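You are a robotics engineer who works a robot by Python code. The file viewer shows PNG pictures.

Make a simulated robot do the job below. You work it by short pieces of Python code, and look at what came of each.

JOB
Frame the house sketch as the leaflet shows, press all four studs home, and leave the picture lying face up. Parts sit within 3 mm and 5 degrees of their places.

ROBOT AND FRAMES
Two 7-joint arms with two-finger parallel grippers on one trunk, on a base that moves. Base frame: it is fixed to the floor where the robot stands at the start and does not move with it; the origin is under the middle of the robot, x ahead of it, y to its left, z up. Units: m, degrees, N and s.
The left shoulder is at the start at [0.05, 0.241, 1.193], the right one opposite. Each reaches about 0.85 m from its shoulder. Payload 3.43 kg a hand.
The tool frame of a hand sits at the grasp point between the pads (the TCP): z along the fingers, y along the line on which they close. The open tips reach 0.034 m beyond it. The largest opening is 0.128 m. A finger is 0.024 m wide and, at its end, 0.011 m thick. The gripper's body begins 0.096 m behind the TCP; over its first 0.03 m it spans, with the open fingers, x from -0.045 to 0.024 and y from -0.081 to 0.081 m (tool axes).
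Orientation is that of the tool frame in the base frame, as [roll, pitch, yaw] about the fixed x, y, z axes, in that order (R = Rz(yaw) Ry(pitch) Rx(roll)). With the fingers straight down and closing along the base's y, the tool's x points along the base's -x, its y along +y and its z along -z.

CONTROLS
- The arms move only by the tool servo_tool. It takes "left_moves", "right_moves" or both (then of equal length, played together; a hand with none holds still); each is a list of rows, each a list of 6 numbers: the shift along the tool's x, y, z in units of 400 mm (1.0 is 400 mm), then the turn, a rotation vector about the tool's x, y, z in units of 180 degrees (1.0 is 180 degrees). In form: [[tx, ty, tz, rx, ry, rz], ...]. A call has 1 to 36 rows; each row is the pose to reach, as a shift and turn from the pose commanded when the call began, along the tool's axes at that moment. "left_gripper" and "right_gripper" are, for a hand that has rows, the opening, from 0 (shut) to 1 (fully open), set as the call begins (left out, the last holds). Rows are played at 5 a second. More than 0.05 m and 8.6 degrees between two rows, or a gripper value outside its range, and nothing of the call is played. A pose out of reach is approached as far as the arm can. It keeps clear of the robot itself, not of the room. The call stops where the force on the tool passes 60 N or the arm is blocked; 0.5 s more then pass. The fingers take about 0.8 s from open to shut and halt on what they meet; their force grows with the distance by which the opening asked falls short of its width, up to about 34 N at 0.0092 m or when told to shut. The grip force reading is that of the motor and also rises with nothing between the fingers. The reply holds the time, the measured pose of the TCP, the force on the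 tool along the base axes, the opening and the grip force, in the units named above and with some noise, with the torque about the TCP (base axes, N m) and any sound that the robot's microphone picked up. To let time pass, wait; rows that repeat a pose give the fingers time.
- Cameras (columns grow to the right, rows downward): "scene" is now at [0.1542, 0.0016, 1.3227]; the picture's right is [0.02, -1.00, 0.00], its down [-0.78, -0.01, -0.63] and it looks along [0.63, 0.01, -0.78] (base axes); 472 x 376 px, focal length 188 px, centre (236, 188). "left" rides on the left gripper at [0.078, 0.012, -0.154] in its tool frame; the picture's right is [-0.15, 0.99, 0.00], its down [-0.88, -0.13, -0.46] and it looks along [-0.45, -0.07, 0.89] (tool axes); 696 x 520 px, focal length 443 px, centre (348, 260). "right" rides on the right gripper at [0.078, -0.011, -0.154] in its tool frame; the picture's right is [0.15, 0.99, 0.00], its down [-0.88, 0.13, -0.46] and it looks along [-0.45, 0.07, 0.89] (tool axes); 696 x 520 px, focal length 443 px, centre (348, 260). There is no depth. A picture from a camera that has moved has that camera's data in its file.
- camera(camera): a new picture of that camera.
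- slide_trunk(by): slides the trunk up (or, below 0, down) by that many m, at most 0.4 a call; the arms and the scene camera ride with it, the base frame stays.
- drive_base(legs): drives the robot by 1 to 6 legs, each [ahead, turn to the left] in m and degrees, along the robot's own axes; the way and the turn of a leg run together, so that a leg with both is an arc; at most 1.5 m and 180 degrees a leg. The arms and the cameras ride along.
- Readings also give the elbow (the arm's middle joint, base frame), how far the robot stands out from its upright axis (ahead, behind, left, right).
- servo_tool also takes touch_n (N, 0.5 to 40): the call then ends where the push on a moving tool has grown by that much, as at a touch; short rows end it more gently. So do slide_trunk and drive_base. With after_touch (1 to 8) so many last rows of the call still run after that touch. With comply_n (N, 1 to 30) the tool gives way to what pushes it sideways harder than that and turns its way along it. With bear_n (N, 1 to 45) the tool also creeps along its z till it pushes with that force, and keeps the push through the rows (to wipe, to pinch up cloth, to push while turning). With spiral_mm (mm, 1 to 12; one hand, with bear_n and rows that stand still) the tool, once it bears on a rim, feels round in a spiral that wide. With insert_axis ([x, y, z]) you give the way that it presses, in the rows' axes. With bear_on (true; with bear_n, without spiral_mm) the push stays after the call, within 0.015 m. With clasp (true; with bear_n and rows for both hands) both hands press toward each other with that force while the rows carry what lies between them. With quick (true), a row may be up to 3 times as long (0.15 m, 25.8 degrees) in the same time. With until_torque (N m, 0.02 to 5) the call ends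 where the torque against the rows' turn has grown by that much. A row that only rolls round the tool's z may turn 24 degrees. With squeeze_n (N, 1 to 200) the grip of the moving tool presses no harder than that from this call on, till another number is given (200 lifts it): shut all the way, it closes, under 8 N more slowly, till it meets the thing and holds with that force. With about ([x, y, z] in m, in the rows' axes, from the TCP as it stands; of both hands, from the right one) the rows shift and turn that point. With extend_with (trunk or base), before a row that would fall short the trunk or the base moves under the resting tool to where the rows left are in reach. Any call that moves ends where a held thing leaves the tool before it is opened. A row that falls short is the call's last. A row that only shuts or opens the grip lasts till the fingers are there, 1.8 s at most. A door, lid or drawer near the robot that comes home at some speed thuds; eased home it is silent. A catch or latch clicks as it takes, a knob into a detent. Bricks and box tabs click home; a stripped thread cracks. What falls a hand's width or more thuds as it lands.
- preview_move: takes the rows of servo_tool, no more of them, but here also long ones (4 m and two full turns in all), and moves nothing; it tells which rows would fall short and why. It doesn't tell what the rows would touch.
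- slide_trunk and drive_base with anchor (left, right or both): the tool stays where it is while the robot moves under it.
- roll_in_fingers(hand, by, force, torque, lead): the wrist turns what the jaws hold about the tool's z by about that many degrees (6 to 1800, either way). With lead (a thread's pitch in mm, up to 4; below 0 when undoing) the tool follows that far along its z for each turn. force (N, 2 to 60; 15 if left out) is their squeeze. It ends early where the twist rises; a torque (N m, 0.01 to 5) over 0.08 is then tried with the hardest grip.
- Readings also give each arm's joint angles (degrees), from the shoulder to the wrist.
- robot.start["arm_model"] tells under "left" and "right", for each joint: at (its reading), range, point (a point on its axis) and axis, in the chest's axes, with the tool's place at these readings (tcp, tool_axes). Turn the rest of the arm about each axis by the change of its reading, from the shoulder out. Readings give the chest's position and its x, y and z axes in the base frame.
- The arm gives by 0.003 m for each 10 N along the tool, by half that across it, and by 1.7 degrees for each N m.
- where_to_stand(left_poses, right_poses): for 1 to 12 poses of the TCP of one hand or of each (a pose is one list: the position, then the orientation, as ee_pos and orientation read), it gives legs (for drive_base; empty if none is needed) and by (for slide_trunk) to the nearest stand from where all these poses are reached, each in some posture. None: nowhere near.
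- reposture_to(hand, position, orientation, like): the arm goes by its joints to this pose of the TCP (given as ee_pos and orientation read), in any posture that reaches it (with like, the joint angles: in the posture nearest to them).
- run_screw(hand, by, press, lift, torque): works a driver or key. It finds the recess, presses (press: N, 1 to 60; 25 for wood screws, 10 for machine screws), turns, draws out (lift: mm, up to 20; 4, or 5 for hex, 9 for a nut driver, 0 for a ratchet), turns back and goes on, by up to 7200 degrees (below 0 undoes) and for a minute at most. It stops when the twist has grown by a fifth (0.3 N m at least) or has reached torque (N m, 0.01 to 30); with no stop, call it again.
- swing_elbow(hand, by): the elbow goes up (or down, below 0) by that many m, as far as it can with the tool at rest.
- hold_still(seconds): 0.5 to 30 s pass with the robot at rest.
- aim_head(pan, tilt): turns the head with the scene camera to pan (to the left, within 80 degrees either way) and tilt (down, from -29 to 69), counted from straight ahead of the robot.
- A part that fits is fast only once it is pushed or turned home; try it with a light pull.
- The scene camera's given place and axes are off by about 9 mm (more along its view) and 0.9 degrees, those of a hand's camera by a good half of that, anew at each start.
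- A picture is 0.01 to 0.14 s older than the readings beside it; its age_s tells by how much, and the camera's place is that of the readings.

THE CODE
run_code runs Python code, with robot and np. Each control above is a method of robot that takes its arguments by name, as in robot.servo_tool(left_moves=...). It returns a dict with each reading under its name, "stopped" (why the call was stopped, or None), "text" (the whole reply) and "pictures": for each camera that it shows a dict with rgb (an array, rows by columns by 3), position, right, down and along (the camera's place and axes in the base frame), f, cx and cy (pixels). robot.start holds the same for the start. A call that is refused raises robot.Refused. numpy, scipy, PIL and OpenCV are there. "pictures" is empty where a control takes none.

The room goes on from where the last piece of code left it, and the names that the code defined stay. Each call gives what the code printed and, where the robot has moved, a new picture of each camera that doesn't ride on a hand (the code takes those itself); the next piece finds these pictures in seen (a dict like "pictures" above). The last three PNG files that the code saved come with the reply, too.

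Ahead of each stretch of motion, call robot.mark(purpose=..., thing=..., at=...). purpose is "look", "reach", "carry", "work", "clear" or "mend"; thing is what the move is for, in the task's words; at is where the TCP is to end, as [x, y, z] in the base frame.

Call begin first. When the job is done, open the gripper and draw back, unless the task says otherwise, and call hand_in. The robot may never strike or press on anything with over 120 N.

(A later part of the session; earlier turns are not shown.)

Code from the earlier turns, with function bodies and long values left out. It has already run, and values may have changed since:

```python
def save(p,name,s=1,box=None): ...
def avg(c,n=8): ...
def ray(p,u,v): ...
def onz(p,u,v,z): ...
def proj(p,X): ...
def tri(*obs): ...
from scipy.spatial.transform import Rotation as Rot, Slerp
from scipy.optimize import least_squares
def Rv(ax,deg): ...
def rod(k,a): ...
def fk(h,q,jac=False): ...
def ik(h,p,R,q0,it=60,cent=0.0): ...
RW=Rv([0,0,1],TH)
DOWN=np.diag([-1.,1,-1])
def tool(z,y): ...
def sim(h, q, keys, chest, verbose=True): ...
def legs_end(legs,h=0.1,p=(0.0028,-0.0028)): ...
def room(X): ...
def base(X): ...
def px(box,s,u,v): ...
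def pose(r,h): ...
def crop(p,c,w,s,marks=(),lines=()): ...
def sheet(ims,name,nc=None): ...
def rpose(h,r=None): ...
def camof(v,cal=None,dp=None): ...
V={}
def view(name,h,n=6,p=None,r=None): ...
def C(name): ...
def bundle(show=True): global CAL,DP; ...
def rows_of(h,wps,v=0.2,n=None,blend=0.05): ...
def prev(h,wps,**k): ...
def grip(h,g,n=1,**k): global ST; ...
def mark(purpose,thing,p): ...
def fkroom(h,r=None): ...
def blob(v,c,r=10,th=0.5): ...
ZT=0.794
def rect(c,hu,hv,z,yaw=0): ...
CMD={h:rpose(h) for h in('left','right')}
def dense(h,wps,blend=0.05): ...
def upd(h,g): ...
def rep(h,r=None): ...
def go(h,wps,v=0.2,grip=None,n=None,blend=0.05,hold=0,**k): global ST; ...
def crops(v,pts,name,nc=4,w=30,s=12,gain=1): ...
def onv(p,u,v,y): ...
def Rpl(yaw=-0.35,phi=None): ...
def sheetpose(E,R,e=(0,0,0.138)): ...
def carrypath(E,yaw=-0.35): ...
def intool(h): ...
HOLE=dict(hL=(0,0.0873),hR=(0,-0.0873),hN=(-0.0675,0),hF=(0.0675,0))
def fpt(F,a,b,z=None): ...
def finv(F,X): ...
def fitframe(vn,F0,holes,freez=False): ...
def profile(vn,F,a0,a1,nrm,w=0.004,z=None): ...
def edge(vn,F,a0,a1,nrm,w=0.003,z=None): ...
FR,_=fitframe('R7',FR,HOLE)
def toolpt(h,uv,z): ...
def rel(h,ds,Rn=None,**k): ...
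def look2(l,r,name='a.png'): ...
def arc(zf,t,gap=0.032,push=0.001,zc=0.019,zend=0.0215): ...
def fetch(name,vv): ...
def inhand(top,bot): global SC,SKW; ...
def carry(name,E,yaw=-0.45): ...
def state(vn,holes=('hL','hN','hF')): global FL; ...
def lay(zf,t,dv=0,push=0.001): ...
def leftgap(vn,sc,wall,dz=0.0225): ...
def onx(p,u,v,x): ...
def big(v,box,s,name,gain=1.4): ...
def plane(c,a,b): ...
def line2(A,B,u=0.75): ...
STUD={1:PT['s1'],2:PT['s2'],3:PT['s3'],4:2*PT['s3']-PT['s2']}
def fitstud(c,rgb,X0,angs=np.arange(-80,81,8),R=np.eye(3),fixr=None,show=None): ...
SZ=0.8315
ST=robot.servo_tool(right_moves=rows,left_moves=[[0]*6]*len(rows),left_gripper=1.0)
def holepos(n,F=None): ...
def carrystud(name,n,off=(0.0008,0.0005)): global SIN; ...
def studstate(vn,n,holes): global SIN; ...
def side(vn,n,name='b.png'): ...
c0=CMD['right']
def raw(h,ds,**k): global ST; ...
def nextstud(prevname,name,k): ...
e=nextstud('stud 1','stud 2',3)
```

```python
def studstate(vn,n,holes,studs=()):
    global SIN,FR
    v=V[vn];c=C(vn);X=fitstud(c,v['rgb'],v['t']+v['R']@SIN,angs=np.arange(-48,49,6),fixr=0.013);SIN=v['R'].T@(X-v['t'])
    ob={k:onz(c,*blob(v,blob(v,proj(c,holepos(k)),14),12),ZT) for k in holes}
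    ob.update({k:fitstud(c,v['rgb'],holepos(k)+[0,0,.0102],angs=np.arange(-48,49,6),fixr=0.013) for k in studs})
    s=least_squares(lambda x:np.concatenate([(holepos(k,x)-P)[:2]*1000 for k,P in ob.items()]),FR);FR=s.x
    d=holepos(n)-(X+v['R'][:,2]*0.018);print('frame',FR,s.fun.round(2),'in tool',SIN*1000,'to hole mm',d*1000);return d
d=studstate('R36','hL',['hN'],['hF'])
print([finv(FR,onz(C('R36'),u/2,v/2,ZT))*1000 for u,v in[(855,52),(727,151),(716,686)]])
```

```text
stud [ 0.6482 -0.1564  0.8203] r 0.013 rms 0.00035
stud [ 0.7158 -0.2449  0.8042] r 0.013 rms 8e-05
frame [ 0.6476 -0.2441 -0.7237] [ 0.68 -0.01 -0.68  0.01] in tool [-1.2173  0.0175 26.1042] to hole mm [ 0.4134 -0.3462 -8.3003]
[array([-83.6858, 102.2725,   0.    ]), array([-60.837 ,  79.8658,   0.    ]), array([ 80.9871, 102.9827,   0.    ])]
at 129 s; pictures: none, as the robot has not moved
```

```python
def press(name,n,d):
    mark('work',name,np.r_[holepos(n)[:2],0.8305])
    dz=(rpose('right')[0][2]-SIN[2])-0.8043
    rel('right',[[d[0],d[1],-0.004],[d[0],d[1],-dz-0.006]],n=7,blend=0.002,touch_n=8)
    top=rpose('right')[0][2]-SIN[2];print('top',top);return top
top=press('stud 2','hL',[-0.0003,-0.0003])
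view('L37','left',3);side('L37','hL')
```

```text
right t 130.5 p [ 0.6467 -0.1559  0.8318] z [ 0.002 -0.002 -1.   ] y [-0.005  1.    -0.002] F [-0.6  0.5  0.8] T [ 0.01  0.02 -0.02] gap 0.0244 g 33.7 
   q [67.9, -11.0, -82.7, 57.7, -114.4, 87.9, -113.3] elb [ 0.513 -0.426  1.086] chest z 1.1977 ['heard: snap', "stopped in row 7 (right hand): the force on the tool changed by as much as was asked; the commanded pose now lies on the row's line, as far along as the tool got"]
top 0.805695750660426
at 130 s; pictures: scene, b.png
```

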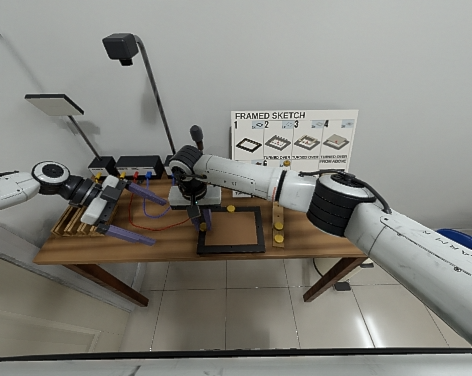

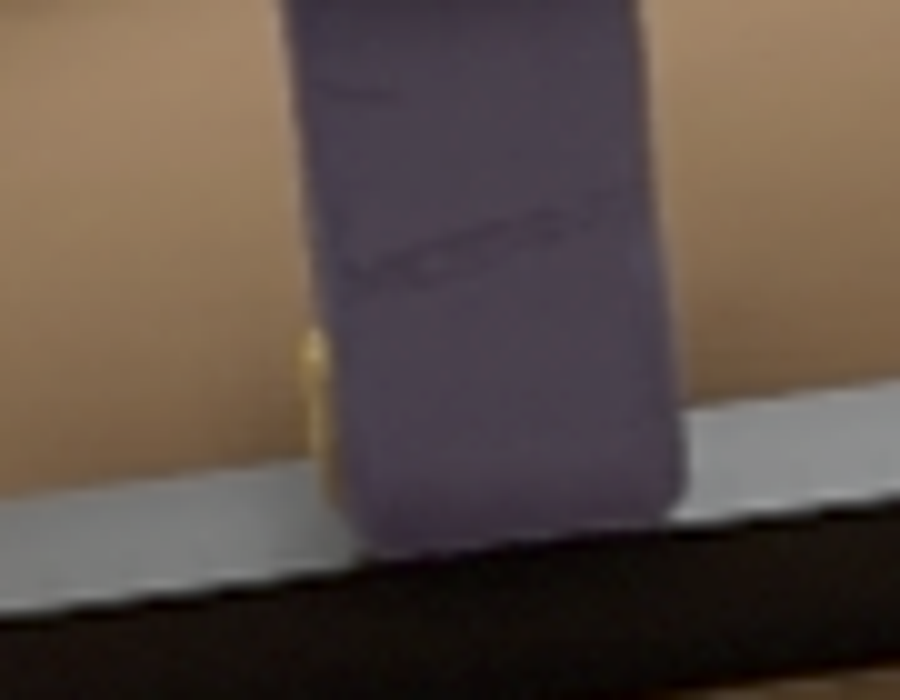

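```python
def presspull(before):
    raw('right',[[0,0,-.003],[0,0,-.006],[0,0,-.006]])
    raw('right',[[0,0,.005],[0,0,.0095],[0,0,.0095],[0,0,.0095]])
    view('Lp','left',3)
    save(np.vstack([V[k]['rgb'][170:330,230:500][::-1,::-1] for k in(before,'Lp')]),'a.png',4)
presspull('L37')
```

```text
right t 131.2 p [ 0.6467 -0.156   0.8317] z [ 0.003  0.    -1.   ] y [-0.007  1.     0.   ] F [-0.7  0.  12.6] T [-0.09  0.09  0.01] gap 0.0244 g 34.3 
   q [67.9, -11.0, -82.7, 57.6, -114.5, 87.7, -113.4] elb [ 0.513 -0.426  1.088] chest z 1.1971 []
right t 132.1 p [ 0.6468 -0.1572  0.8332] z [-0.     0.005 -1.   ] y [-0.003  1.     0.005] F [ 0.7 -0.7 -2. ] T [ 0.16 -0.01  0.02] gap 0.0244 g 33.7 
   q [68.1, -10.4, -82.6, 58.7, -114.2, 87.9, -113.0] elb [ 0.513 -0.429  1.088] chest z 1.1965 []
at 132 s; pictures: scene, a.png
```

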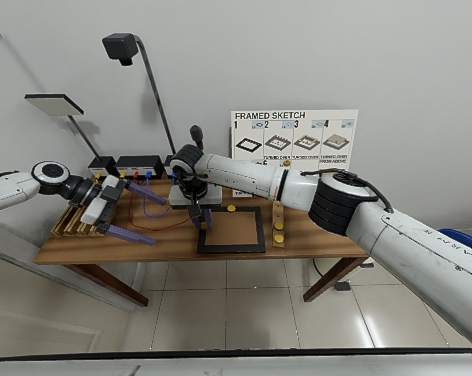

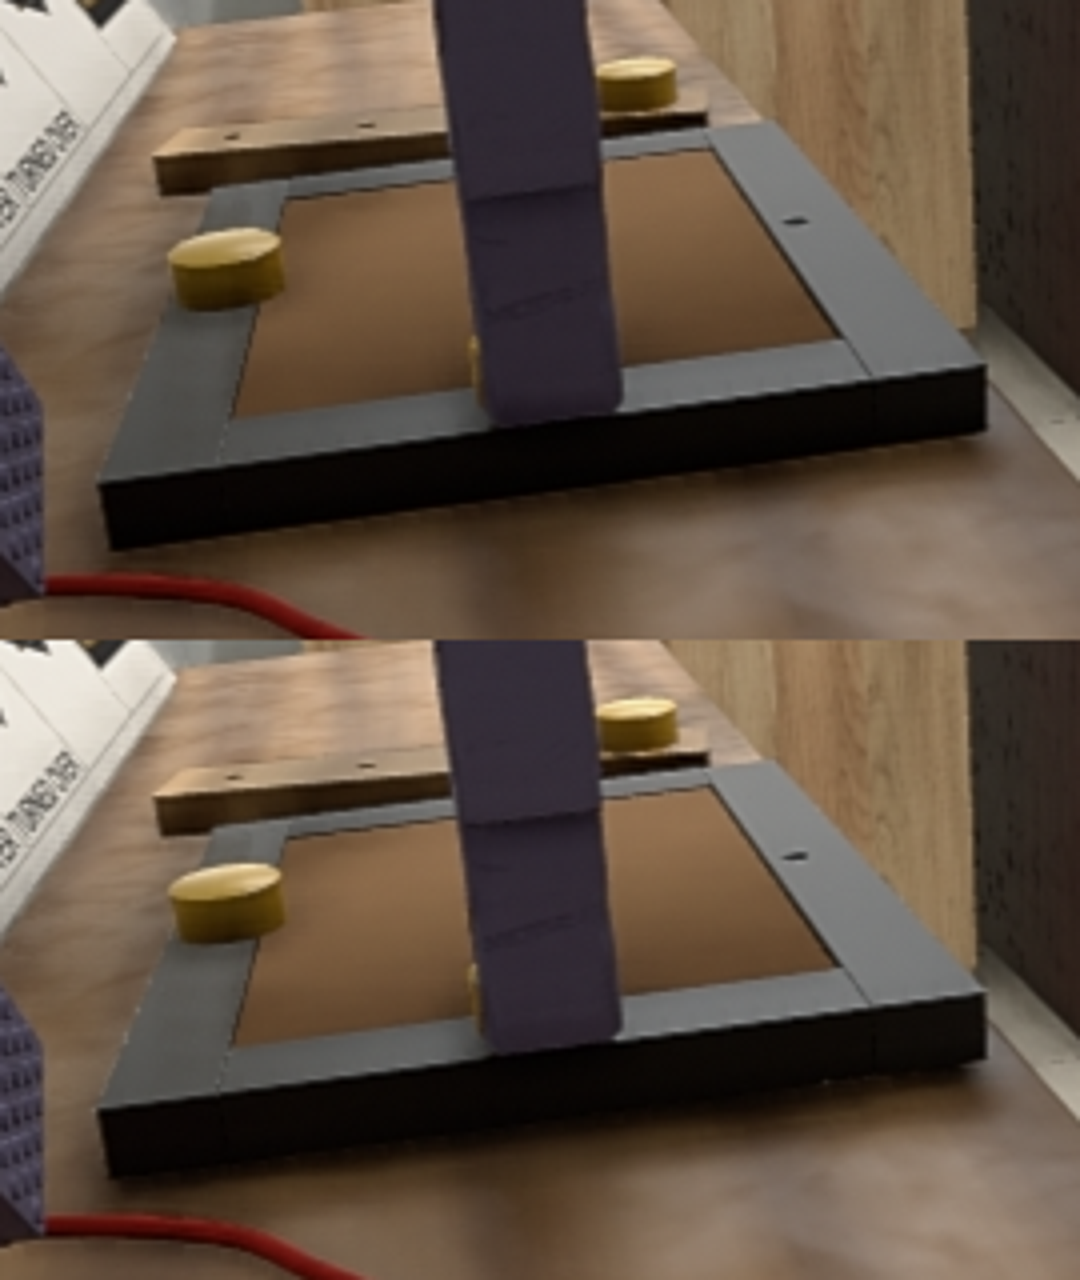

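```python
raw('right',[[0,0,-.002],[0,0,-.0035]])
FR=np.array([0.6466,-0.2448,-0.45])
e=nextstud('stud 2','stud 3',2)
assert np.abs(e[:2]).max()<0.003 and abs(e[2]-0.027)<0.0025
carrystud('stud 3','hR',off=(0.0005+e[0],0.0004))
view('R38','right');view('L38','left',3);save(V['R38'],'a.png',1.5);side('L38','hR')
d=studstate('R38','hR',['hN'],['hF'])
```

```text
right t 132.8 p [ 0.6456 -0.1578  0.8307] z [ 0.    -0.002 -1.   ] y [-0.007  1.    -0.002] F [ 0.6  0.1 -1.6] T [-0.04  0.02  0.08] gap 0.0244 g 34.0 
   q [67.9, -10.7, -82.9, 58.2, -114.4, 87.9, -113.0] elb [ 0.512 -0.427  1.088] chest z 1.1966 []
right t 133.5 p [ 0.6455 -0.1577  0.8308] z [ 0.    -0.002 -1.   ] y [-0.009  1.    -0.002] F [ 0.5 -0.9 -0.6] T [ 0.01 -0.02  0.  ] gap 0.0402 g 0.1 
   q [68.0, -10.7, -82.9, 58.2, -114.3, 87.9, -113.0] elb [ 0.512 -0.427  1.088] chest z 1.1966 []
right t 136.7 p [ 0.6405 -0.3979  0.83  ] z [-0.    -0.002 -1.   ] y [ 0.     1.    -0.002] F [0.2 0.2 0.2] T [0.01 0.03 0.  ] gap 0.0402 g 0.0 
   q [64.8, 31.9, -80.0, 95.1, -111.6, 88.2, -118.9] elb [ 0.478 -0.652  1.083] chest z 1.196 []
stud [ 0.6411 -0.3981  0.8042] r 0.013 rms 5e-05
in tool [-0.5851 -0.1895 25.7656]
right t 137.4 p [ 0.6406 -0.398   0.83  ] z [-0.    -0.003 -1.   ] y [ 0.     1.    -0.003] F [-1.   0.2  0.6] T [ 0.04 -0.03 -0.01] gap 0.0241 g 34.3 
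   q [64.8, 31.9, -80.0, 95.1, -111.6, 88.1, -118.9] elb [ 0.478 -0.652  1.083] chest z 1.196 []
right t 139.3 p [ 0.6455 -0.3335  0.8452] z [-0.002  0.005 -1.   ] y [0.002 1.    0.005] F [ 0.4 -0.8  0. ] T [ 0.04  0.   -0.02] gap 0.0241 g 34.1 
   q [66.3, 21.5, -79.3, 89.7, -111.9, 91.0, -114.6] elb [ 0.503 -0.599  1.081] chest z 1.1969 []
stud [ 0.646  -0.3334  0.8198] r 0.013 rms 6e-05
code56:9: RuntimeWarning: invalid value encountered in divide
  P.append(X+d*(g[m]@s[m])/g[m].sum())
Traceback (most recent call last):
  File "code65", line 8, in <module>
    d=studstate('R38','hR',['hN'],['hF'])
  File "code62", line 6, in studstate
    ob.update({k:fitstud(c,v['rgb'],holepos(k)+[0,0,.0102],angs=np.arange(-48,49,6),fixr=0.013) for k in studs})
                 ~~~~~~~^^^^^^^^^^^^^^^^^^^^^^^^^^^^^^^^^^^^^^^^^^^^^^^^^^^^^^^^^^^^^^^^^^^^^^^
  File "code56", line 11, in fitstud
    o=least_squares(f,np.r_[X[:2],.013],loss='soft_l1',f_scale=.0002);X[:2]=o.x[:2]
ValueError: Residuals are not finite in the initial point.
at 139 s; pictures: scene, a.png, b.png
```

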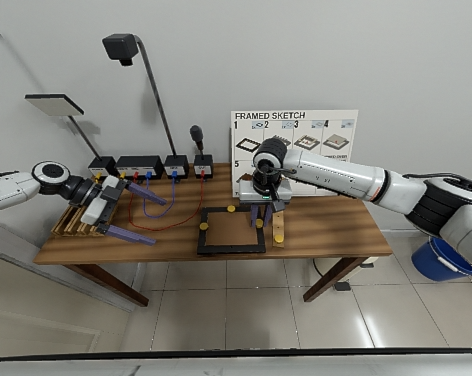

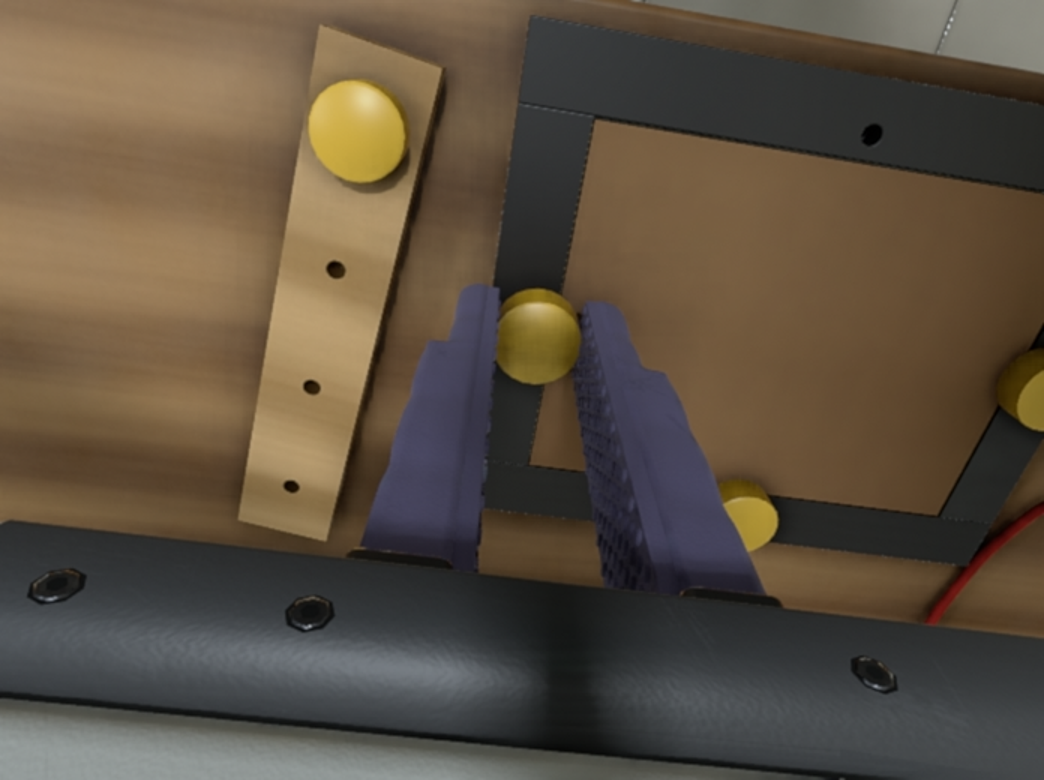

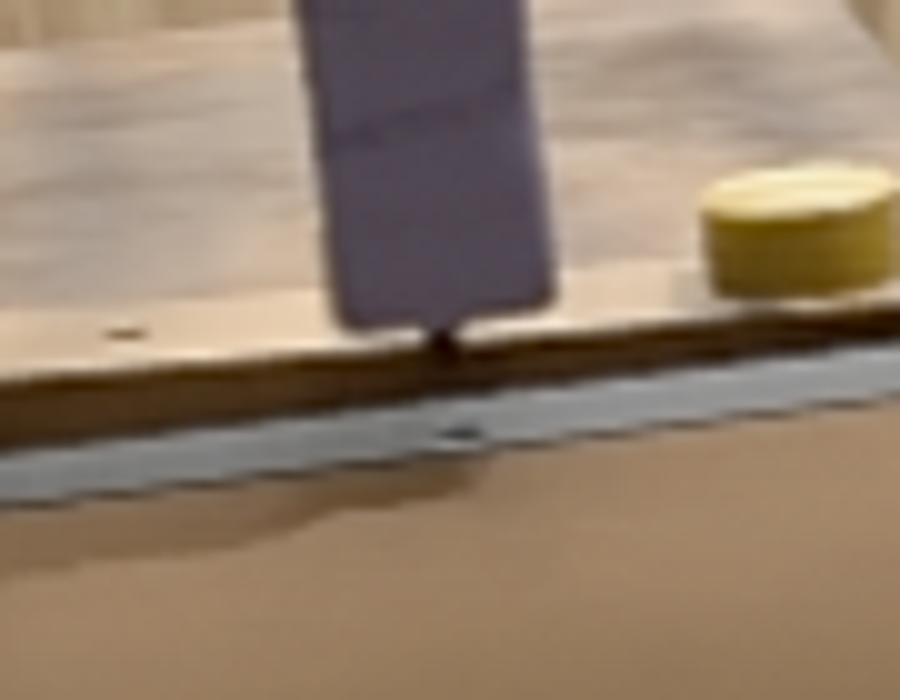

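```python
def fitpts(vn,pts):
    global FR
    v=V[vn];c=C(vn);P=[(ab,onz(c,*uv,ZT)) for ab,uv in pts]
    s=least_squares(lambda x:np.concatenate([(fpt(x,*ab)-X)[:2]*1000 for ab,X in P]),FR);FR=s.x;print(FR,s.fun.round(2))
fitpts('R38',[(HOLE['hN'],blob(V['R38'],np.array([872,134])/1.5,12)),((-.0603,-.0803),np.array([593.5,118])/1.5),((.0603,-.0803),np.array([529.5,465])/1.5),((-.0823,-.1023),np.array([530,15])/1.5),((.0603,.0803),np.array([941,517])/1.5)])
v=V['R38'];d=holepos('hR')-(v['t']+v['R']@(SIN+[0,0,.018]));print(d*1000,CMD['right'][0]-v['t'])
```

```text
[ 0.6452 -0.2457 -0.127 ] [ 0.02 -0.17 -0.42  0.2   0.29 -0.06  0.22  0.13 -0.11 -0.1 ]
[-0.9631  0.3843 -7.8007] [0.0002 0.0013 0.0006]
at 139 s; pictures: none, as the robot has not moved
```

```python
top=press('stud 3','hR',[-0.001,0.0])
view('L39','left',3)
if 'snap' in ST['text']: presspull('L39')
else: side('L39','hR')
```

```text
right t 141.2 p [ 0.6452 -0.3327  0.8313] z [ 0.002 -0.002 -1.   ] y [ 0.002  1.    -0.002] F [-0.  -1.2  1.5] T [-0.05  0.02  0.01] gap 0.0241 g 34.4 
   q [65.2, 21.1, -80.5, 88.6, -113.1, 89.5, -114.8] elb [ 0.503 -0.595  1.073] chest z 1.1968 ['heard: snap', "stopped in row 7 (right hand): the force on the tool changed by as much as was asked; the commanded pose now lies on the row's line, as far along as the tool got"]
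top 0.8059012217761251
right t 141.9 p [ 0.6451 -0.3326  0.8313] z [ 0.002 -0.003 -1.   ] y [ 0.003  1.    -0.003] F [-2.3 -4.  13.8] T [-0.13  0.12  0.  ] gap 0.0241 g 34.3 
   q [65.2, 20.9, -80.6, 88.2, -113.1, 89.5, -114.9] elb [ 0.502 -0.595  1.074] chest z 1.1985 []
right t 142.8 p [ 0.6465 -0.3314  0.832 ] z [-0.    -0.005 -1.   ] y [ 0.003  1.    -0.005] F [ 0.4  0.  -3. ] T [-0.16 -0.01  0.  ] gap 0.0241 g 34.3 
   q [65.5, 20.9, -80.6, 88.7, -113.0, 89.8, -114.6] elb [ 0.503 -0.596  1.078] chest z 1.1969 []
at 143 s; pictures: scene, a.png
```

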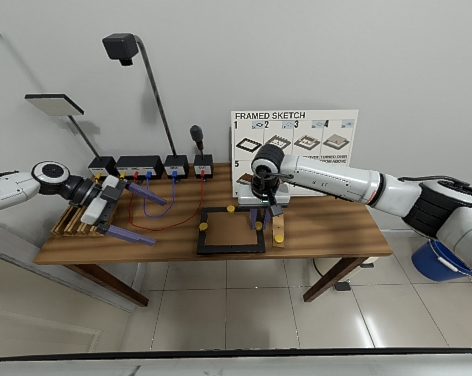

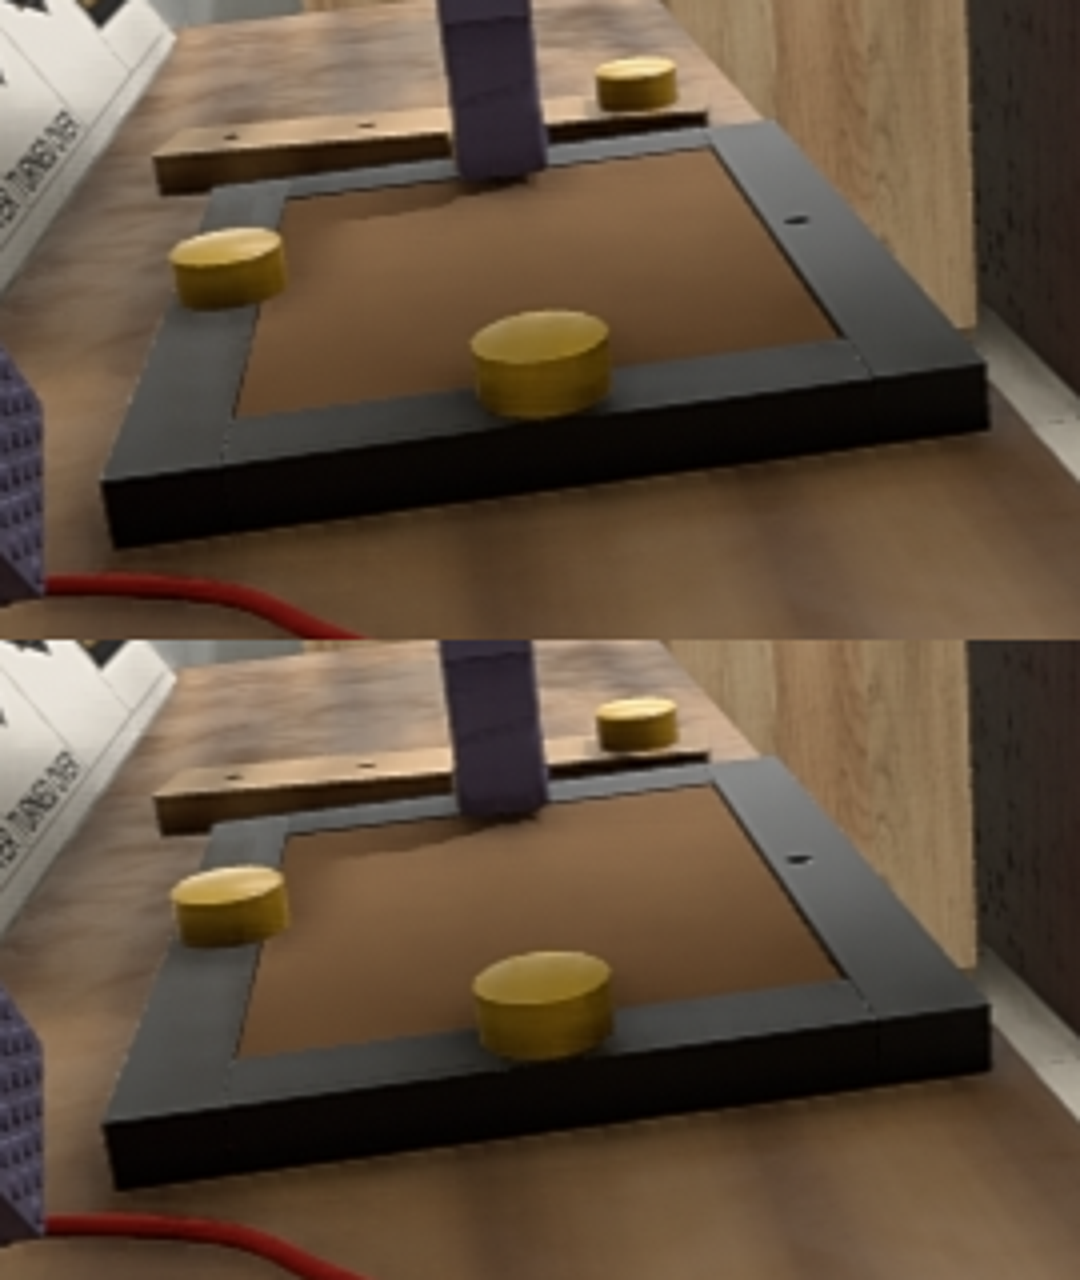

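```python
raw('right',[[0,0,-.002],[0,0,-.0035]])
e=nextstud('stud 3','stud 4',1)
assert np.abs(e[:2]).max()<0.003 and abs(e[2]-0.027)<0.0025
FR=np.array([0.6455,-0.2448,-0.2])
carrystud('stud 4','hN',off=(e[0],0.0))
view('R40','right');view('L40','left',3);save(V['R40'],'a.png',2);side('L40','hN')
d=studstate('R40','hN',[],['hL','hR'])
```

```text
right t 143.6 p [ 0.6457 -0.3316  0.8304] z [ 0.     0.002 -1.   ] y [0.003 1.    0.002] F [ 1.6 -0.4  1.1] T [-0.04 -0.01  0.01] gap 0.0241 g 33.7 
   q [65.3, 21.1, -80.6, 88.8, -113.1, 89.4, -114.6] elb [ 0.501 -0.598  1.075] chest z 1.1971 []
right t 144.3 p [ 0.6454 -0.3316  0.8282] z [ 0.     0.002 -1.   ] y [0.003 1.    0.002] F [-0.4 -0.3  0.8] T [ 0.02  0.02 -0.05] gap 0.0405 g 0.1 
   q [65.2, 21.1, -80.7, 88.7, -113.1, 89.3, -114.7] elb [ 0.5   -0.597  1.078] chest z 1.197 []
right t 146.3 p [ 0.5985 -0.3902  0.8304] z [-0.003  0.002 -1.   ] y [0.003 1.    0.002] F [-1.   0.3  0.9] T [ 0.02 -0.    0.  ] gap 0.0405 g 0.1 
   q [62.8, 34.6, -80.7, 104.9, -113.1, 89.3, -111.9] elb [ 0.468 -0.661  1.078] chest z 1.1971 []
stud [ 0.5983 -0.3888  0.8046] r 0.013 rms 7e-05
in tool [ 0.1034  1.3154 25.8336]
right t 147.1 p [ 0.599  -0.392   0.8324] z [-0.002  0.002 -1.   ] y [0.003 1.    0.002] F [-0.1 -0.5 -0.7] T [-0.01 -0.03 -0.03] gap 0.0243 g 33.9 
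   q [62.9, 34.6, -80.7, 105.0, -113.0, 89.4, -111.8] elb [ 0.469 -0.661  1.075] chest z 1.197 []
right t 149.5 p [ 0.5791 -0.246   0.845 ] z [-0.003  0.002 -1.   ] y [0.003 1.    0.002] F [ 0.5  0.5 -0.3] T [ 0.03 -0.01  0.02] gap 0.0243 g 34.2 
   q [65.1, 10.0, -82.9, 94.0, -114.3, 93.8, -98.9] elb [ 0.516 -0.538  1.068] chest z 1.1969 []
stud [ 0.5797 -0.2458  0.8172] r 0.013 rms 0.00035
stud [ 0.6427 -0.153   0.8042] r 0.013 rms 0.00122
stud [ 0.6462 -0.3338  0.8042] r 0.013 rms 7e-05
frame [ 0.6445 -0.2434  1.1197] [ 0.06 -3.08 -0.06  3.08] in tool [-0.7559  0.078  27.7975] to hole mm [-2.6684  1.0837 -5.2003]
at 150 s; pictures: scene, a.png, b.png
```

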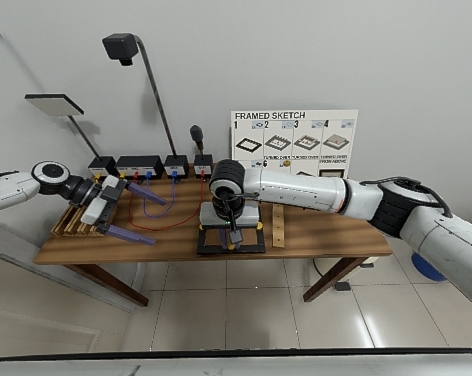

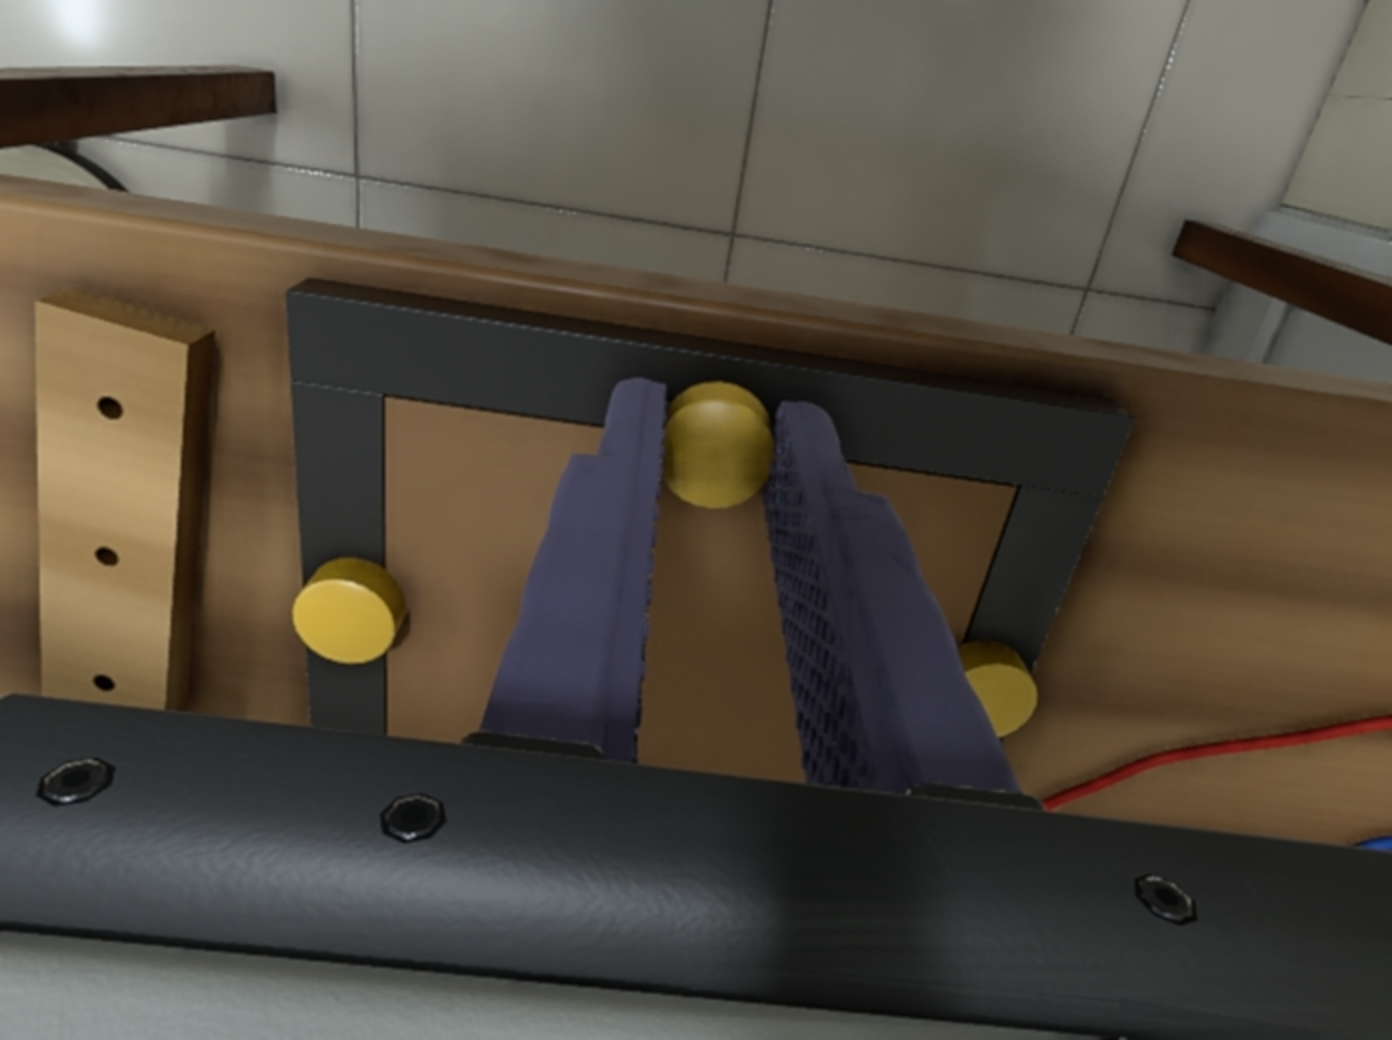

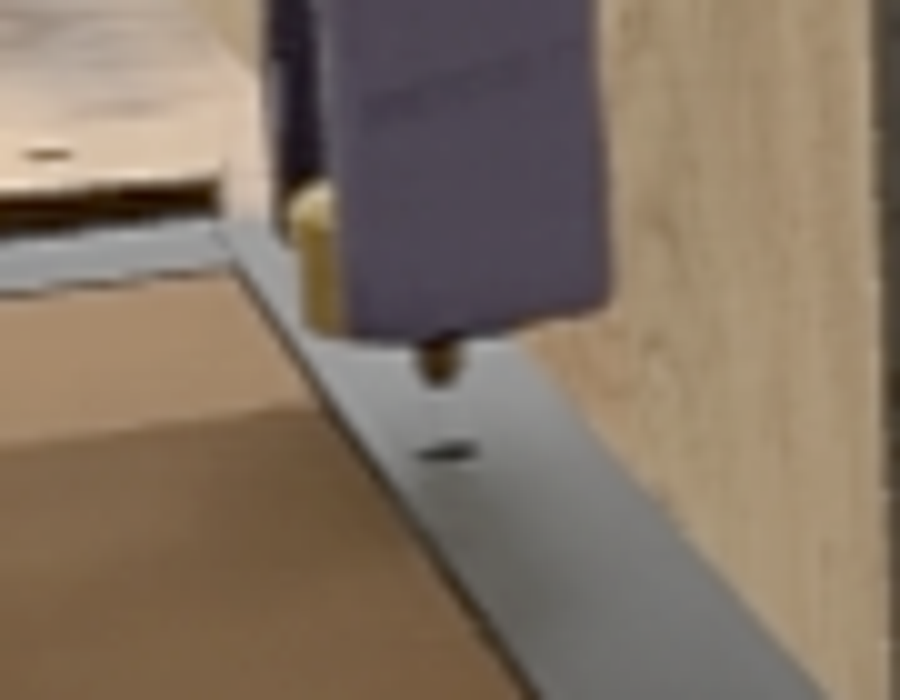

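```python
FR=np.array([0.6455,-0.2448,-0.2])
fitpts('R40',[((-.0603,-.0803),np.array([383.5,394.5])/2),((-.0603,.0803),np.array([1020,485])/2),((-.0823,-.1023),np.array([287,291])/2),((-.0823,.1023),np.array([1134,417])/2)])
v=V['R40'];d=holepos('hN')-(v['t']+v['R']@(SIN+[0,0,.018]));print(d*1000,CMD['right'][0]-v['t'],holepos('hR'))
print('edge',[onz(C('R40'),u/2,w/2,0.7805)[:2] for u,w in[(10,200),(500,276),(900,334),(1380,403)]])
```

```text
[ 0.6461 -0.2461 -0.3208] [ 0.09 -0.38  0.06  0.47 -0.1  -0.77 -0.05  0.68]
[-1.0184  0.0582 -5.2003] [-0.0007  0.001   0.0007] [ 0.6456 -0.3334  0.794 ]
edge [array([ 0.5552, -0.4153]), array([ 0.5561, -0.3016]), array([ 0.5559, -0.2022]), array([ 0.5555, -0.0746])]
at 150 s; pictures: none, as the robot has not moved
```

```python
top=press('stud 4','hN',[-0.0001,-0.0003])
view('L41','left',3)
if 'snap' in ST['text']: presspull('L41')
else: side('L41','hN')
view('R41','right',3);save(V['R41'],'c.png',1.5)
```

```text
right t 151.6 p [ 0.5786 -0.2455  0.8319] z [-0.002 -0.002 -1.   ] y [ 0.002  1.    -0.002] F [-0.4  1.1  1. ] T [-0.11  0.02  0.08] gap 0.0243 g 33.7 
   q [64.2, 10.0, -84.1, 92.9, -115.3, 92.4, -99.5] elb [ 0.511 -0.537  1.064] chest z 1.1968 ['heard: snap', "stopped in row 7 (right hand): the force on the tool changed by as much as was asked; the commanded pose now lies on the row's line, as far along as the tool got"]
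top 0.804102502435025
right t 152.2 p [ 0.5786 -0.2455  0.8317] z [ 0.  0. -1.] y [0.002 1.    0.   ] F [-1.3 -2.2 13.9] T [-0.19  0.1   0.09] gap 0.0242 g 33.7 
   q [64.1, 10.0, -84.1, 92.8, -115.3, 92.2, -99.6] elb [ 0.511 -0.537  1.064] chest z 1.1987 []
right t 153.1 p [ 0.577  -0.2468  0.8352] z [-0.005 -0.002 -1.   ] y [ 0.002  1.    -0.002] F [ 0.2  0.2 -1.7] T [-0.07  0.14  0.03] gap 0.0242 g 35.2 
   q [64.5, 10.1, -83.9, 93.2, -114.7, 92.6, -99.4] elb [ 0.516 -0.539  1.066] chest z 1.1968 []
at 153 s; pictures: scene, a.png, c.png
```

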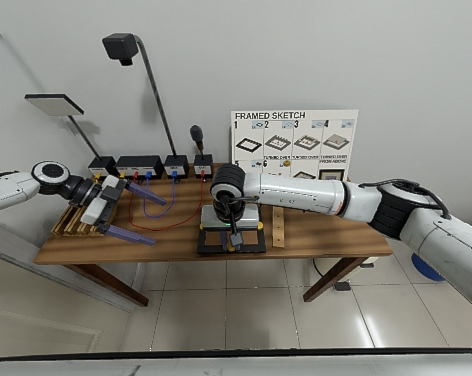

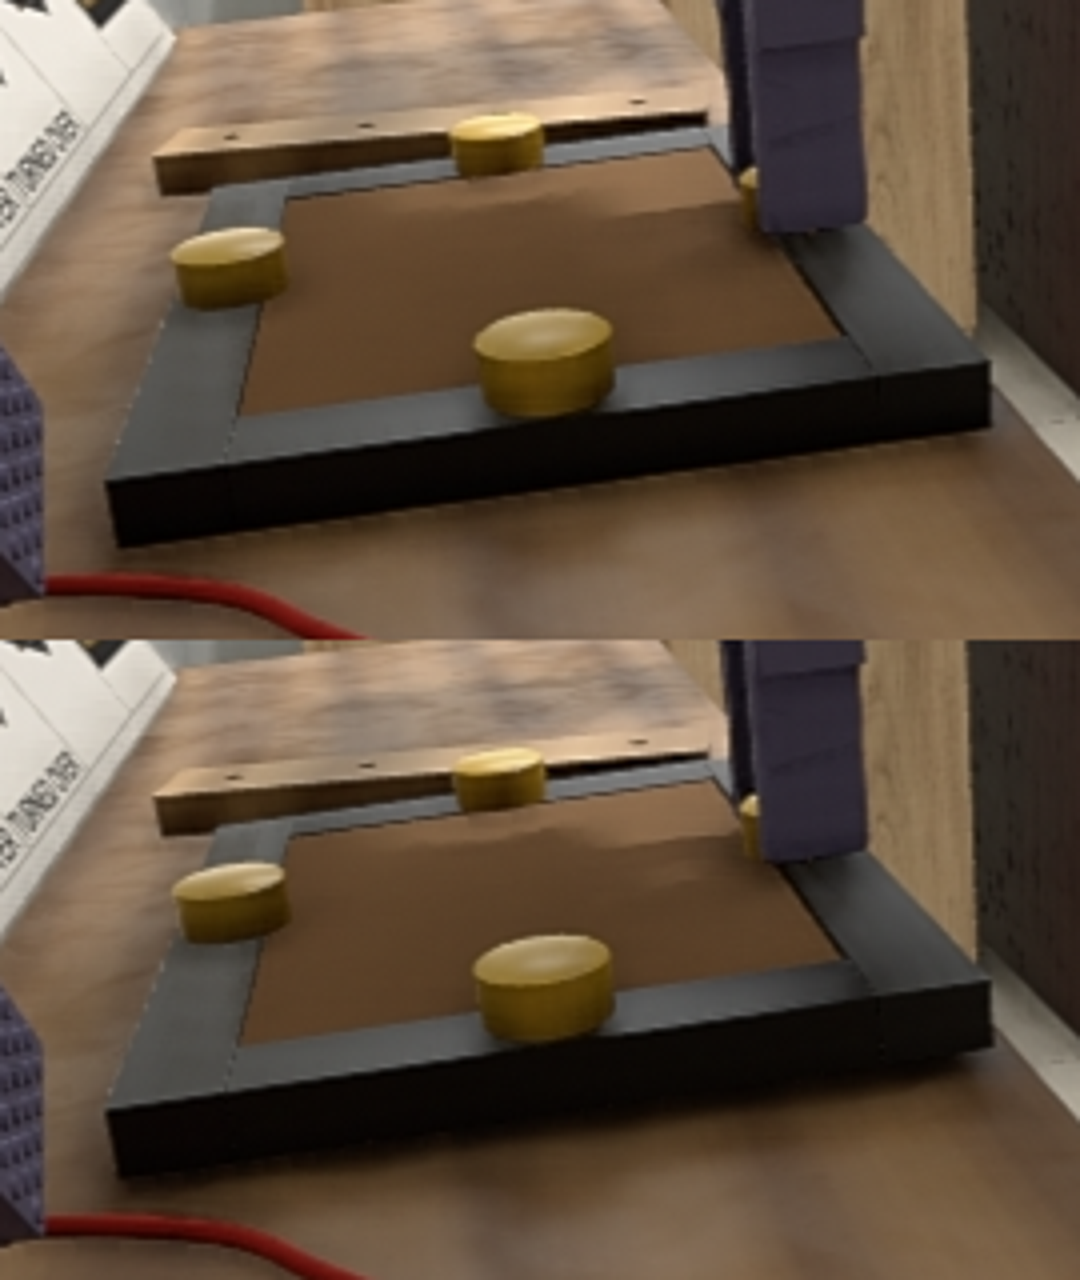

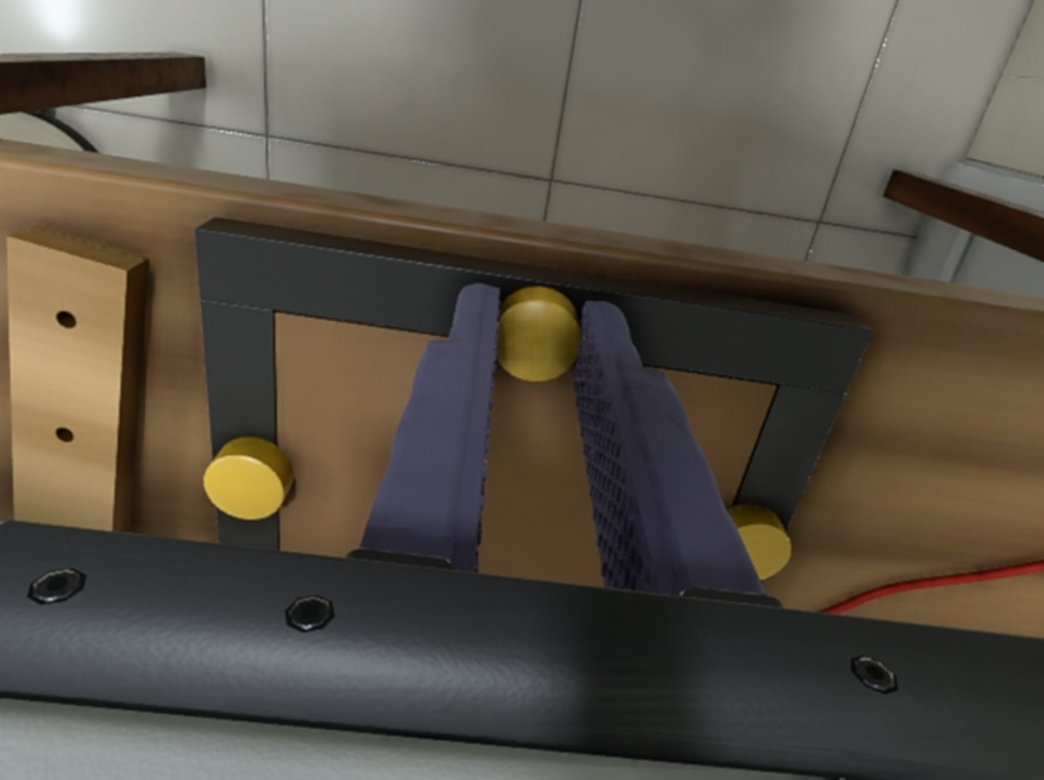

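```python
mark('carry','framed picture, to overhang the table edge',[0.539,-0.2462,0.8315])
upd('right',0.5)
go('right',[([0.539,-0.2462,0.835],DOWN),([0.539,-0.2462,0.8312],DOWN)],v=0.05,blend=0.004)
mark('clear','stud 4',[0.539,-0.2462,0.88])
grip('right',0.05)
HU=tool([1,0,0],[0,0,1]);HD=tool([1,0,0],[0,0,-1])
def ps(p,R): return base(p).tolist()+Rot.from_matrix(RW@R).as_euler('xyz',degrees=True).tolist()
print(robot.where_to_stand(right_poses=[ps([0.47,-0.2765,0.787],HU),ps([0.51,-0.2765,0.787],HU),ps([0.51,-0.25,0.95],HU),ps([0.51,-0.25,0.95],HD),ps([0.52,-0.215,0.797],HD),ps([0.48,-0.215,0.797],HD)])['text'])
ch=room(ST['chest position']);print(ch)
for back in(0.15,0.2):
    for R0_,sg in((HU,1),(HD,-1)):
        print(back,sg)
        sim('right',ST['right_joint angles'],[('pre',[0.47,-0.2765,0.787],R0_),('g',[0.51,-0.2765,0.787],R0_),('up',[0.51,-0.26,0.9],R0_),('r90',[0.51,-0.245,0.92],R0_@Rv([0,0,1],90*sg)),('r180',[0.51,-0.23,0.9],R0_@Rv([0,0,1],180*sg)),('dn',[0.52,-0.215,0.797],R0_@Rv([0,0,1],180*sg))],ch-[back,0,0])
view('R42','right',3);save(V['R42'],'a.png',2)
```

```text
right t 154.6 p [ 0.5395 -0.2463  0.8329] z [ 0.009  0.    -1.   ] y [0. 1. 0.] F [1.6 0.6 0.5] T [-0.29 -0.08  0.11] gap 0.0242 g 34.1 
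   q [62.8, 11.4, -85.9, 101.4, -117.0, 93.5, -92.5] elb [ 0.506 -0.548  1.053] chest z 1.1969 []
right t 155.1 p [ 0.5402 -0.2463  0.8299] z [ 0.005  0.003 -1.   ] y [-0.002  1.     0.003] F [ 1.1  0.9 -0.3] T [0.04 0.02 0.  ] gap 0.0501 g 0.0 
   q [62.7, 11.3, -86.0, 101.1, -116.8, 93.2, -92.8] elb [ 0.508 -0.545  1.059] chest z 1.1968 []
legs: [[0.0, -56.3], [-0.2704, 0.0], [0.0, 56.3]]
by: 0.0
[ 0.1862 -0.2594  1.1968]
0.15 1
right pre err 0.0890 margin 0 [  63.  -19. -147.   82. -164.  113.   66.] elb [ 0.34 -0.39  1.05] maxv -0.39 wr [ 0.23 -0.22  0.83]
right g err 0.0915 margin 0 [  65.  -18. -147.   78. -164.  107.   66.] elb [ 0.34 -0.39  1.06] maxv -0.39 wr [ 0.27 -0.22  0.83]
right up err 0.0854 margin 0 [  84.  -19. -147.   99. -164.  113.   63.] elb [ 0.37 -0.39  1.15] maxv -0.39 wr [ 0.27 -0.25  0.91]
right r90 err 0.0178 margin 0 [  87.  -20. -147.  100. -164.  113.  151.] elb [ 0.37 -0.39  1.17] maxv -0.39 wr [ 0.27 -0.25  0.92]
right r180 err 0.3691 margin 0 [  70.    7. -127.  116. -164.  109.  172.] elb [ 0.37 -0.52  1.08] maxv -0.38 wr [ 0.24 -0.29  0.95]
right dn err 0.4135 margin 0 [  60.    4. -132.  101. -164.   99.  172.] elb [ 0.35 -0.51  1.03] maxv -0.51 wr [ 0.23 -0.28  0.87]
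0.15 -1
right pre err 0.0891 margin 0 [  63.  -19. -147.   82. -164.  113. -114.] elb [ 0.34 -0.39  1.05] maxv -0.39 wr [ 0.23 -0.22  0.83]
right g err 0.0916 margin 0 [  65.  -18. -147.   78. -164.  107. -114.] elb [ 0.34 -0.39  1.06] maxv -0.39 wr [ 0.27 -0.22  0.83]
right up err 0.0854 margin 0 [  84.  -19. -147.   99. -164.  113. -117.] elb [ 0.37 -0.39  1.15] maxv -0.39 wr [ 0.27 -0.25  0.91]
right r90 err 0.1801 margin 0 [  95.  -23. -147.   99. -145.  108. -172.] elb [ 0.37 -0.37  1.2 ] maxv -0.37 wr [ 0.3  -0.23  0.95]
right r180 err 0.7373 margin 0 [  22.  -20. -147.   17. -164.  115. -172.] elb [ 0.14 -0.37  0.92] maxv -0.37 wr [ 0.22 -0.26  0.65]
right dn err 0.7451 margin 0 [  22.  -23. -147.    2. -164.  109. -172.] elb [ 0.21 -0.39  0.93] maxv -0.37 wr [ 0.28 -0.26  0.67]
0.2 1
right pre err 0.0924 margin 0 [  65.  -18. -147.   77. -164.  105.   66.] elb [ 0.29 -0.39  1.06] maxv -0.39 wr [ 0.23 -0.22  0.83]
right g err 0.0972 margin 0 [  66.  -17. -147.   71. -164.   98.   65.] elb [ 0.3  -0.4   1.06] maxv -0.40 wr [ 0.27 -0.22  0.82]
right up err 0.0910 margin 0 [  86.  -17. -147.   93. -164.  104.   62.] elb [ 0.33 -0.4   1.16] maxv -0.40 wr [ 0.27 -0.24  0.91]
right r90 err 0.0252 margin 0 [  89.  -18. -147.   94. -164.  104.  151.] elb [ 0.33 -0.39  1.18] maxv -0.39 wr [ 0.27 -0.24  0.92]
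right r180 err 0.3581 margin 0 [  69.   10. -122.  111. -164.   99.  172.] elb [ 0.32 -0.54  1.08] maxv -0.39 wr [ 0.23 -0.29  0.95]
right dn err 0.4033 margin 0 [  60.    7. -126.   96. -164.   90.  172.] elb [ 0.3  -0.52  1.03] maxv -0.52 wr [ 0.22 -0.28  0.87]
0.2 -1
right pre err 0.0925 margin 0 [  65.  -18. -147.   77. -164.  105. -114.] elb [ 0.29 -0.39  1.06] maxv -0.39 wr [ 0.23 -0.22  0.83]
right g err 0.0972 margin 0 [  66.  -17. -147.   71. -164.   98. -115.] elb [ 0.3  -0.4   1.06] maxv -0.40 wr [ 0.27 -0.22  0.82]
right up err 0.0910 margin 0 [  86.  -17. -147.   93. -164.  104. -118.] elb [ 0.33 -0.4   1.16] maxv -0.40 wr [ 0.27 -0.24  0.91]
right r90 err 0.1962 margin 0 [  96.  -23. -147.   92. -146.   99. -172.] elb [ 0.32 -0.37  1.21] maxv -0.37 wr [ 0.29 -0.22  0.95]
right r180 err 0.7409 margin 0 [  13.  -23. -147.    2. -164.  108. -172.] elb [ 0.11 -0.37  0.93] maxv -0.37 wr [ 0.18 -0.24  0.66]
right dn err 0.7578 margin 0 [  26.  -23. -147.    2. -164.  109. -172.] elb [ 0.18 -0.39  0.94] maxv -0.37 wr [ 0.27 -0.26  0.69]
at 155 s; pictures: scene, a.png
```

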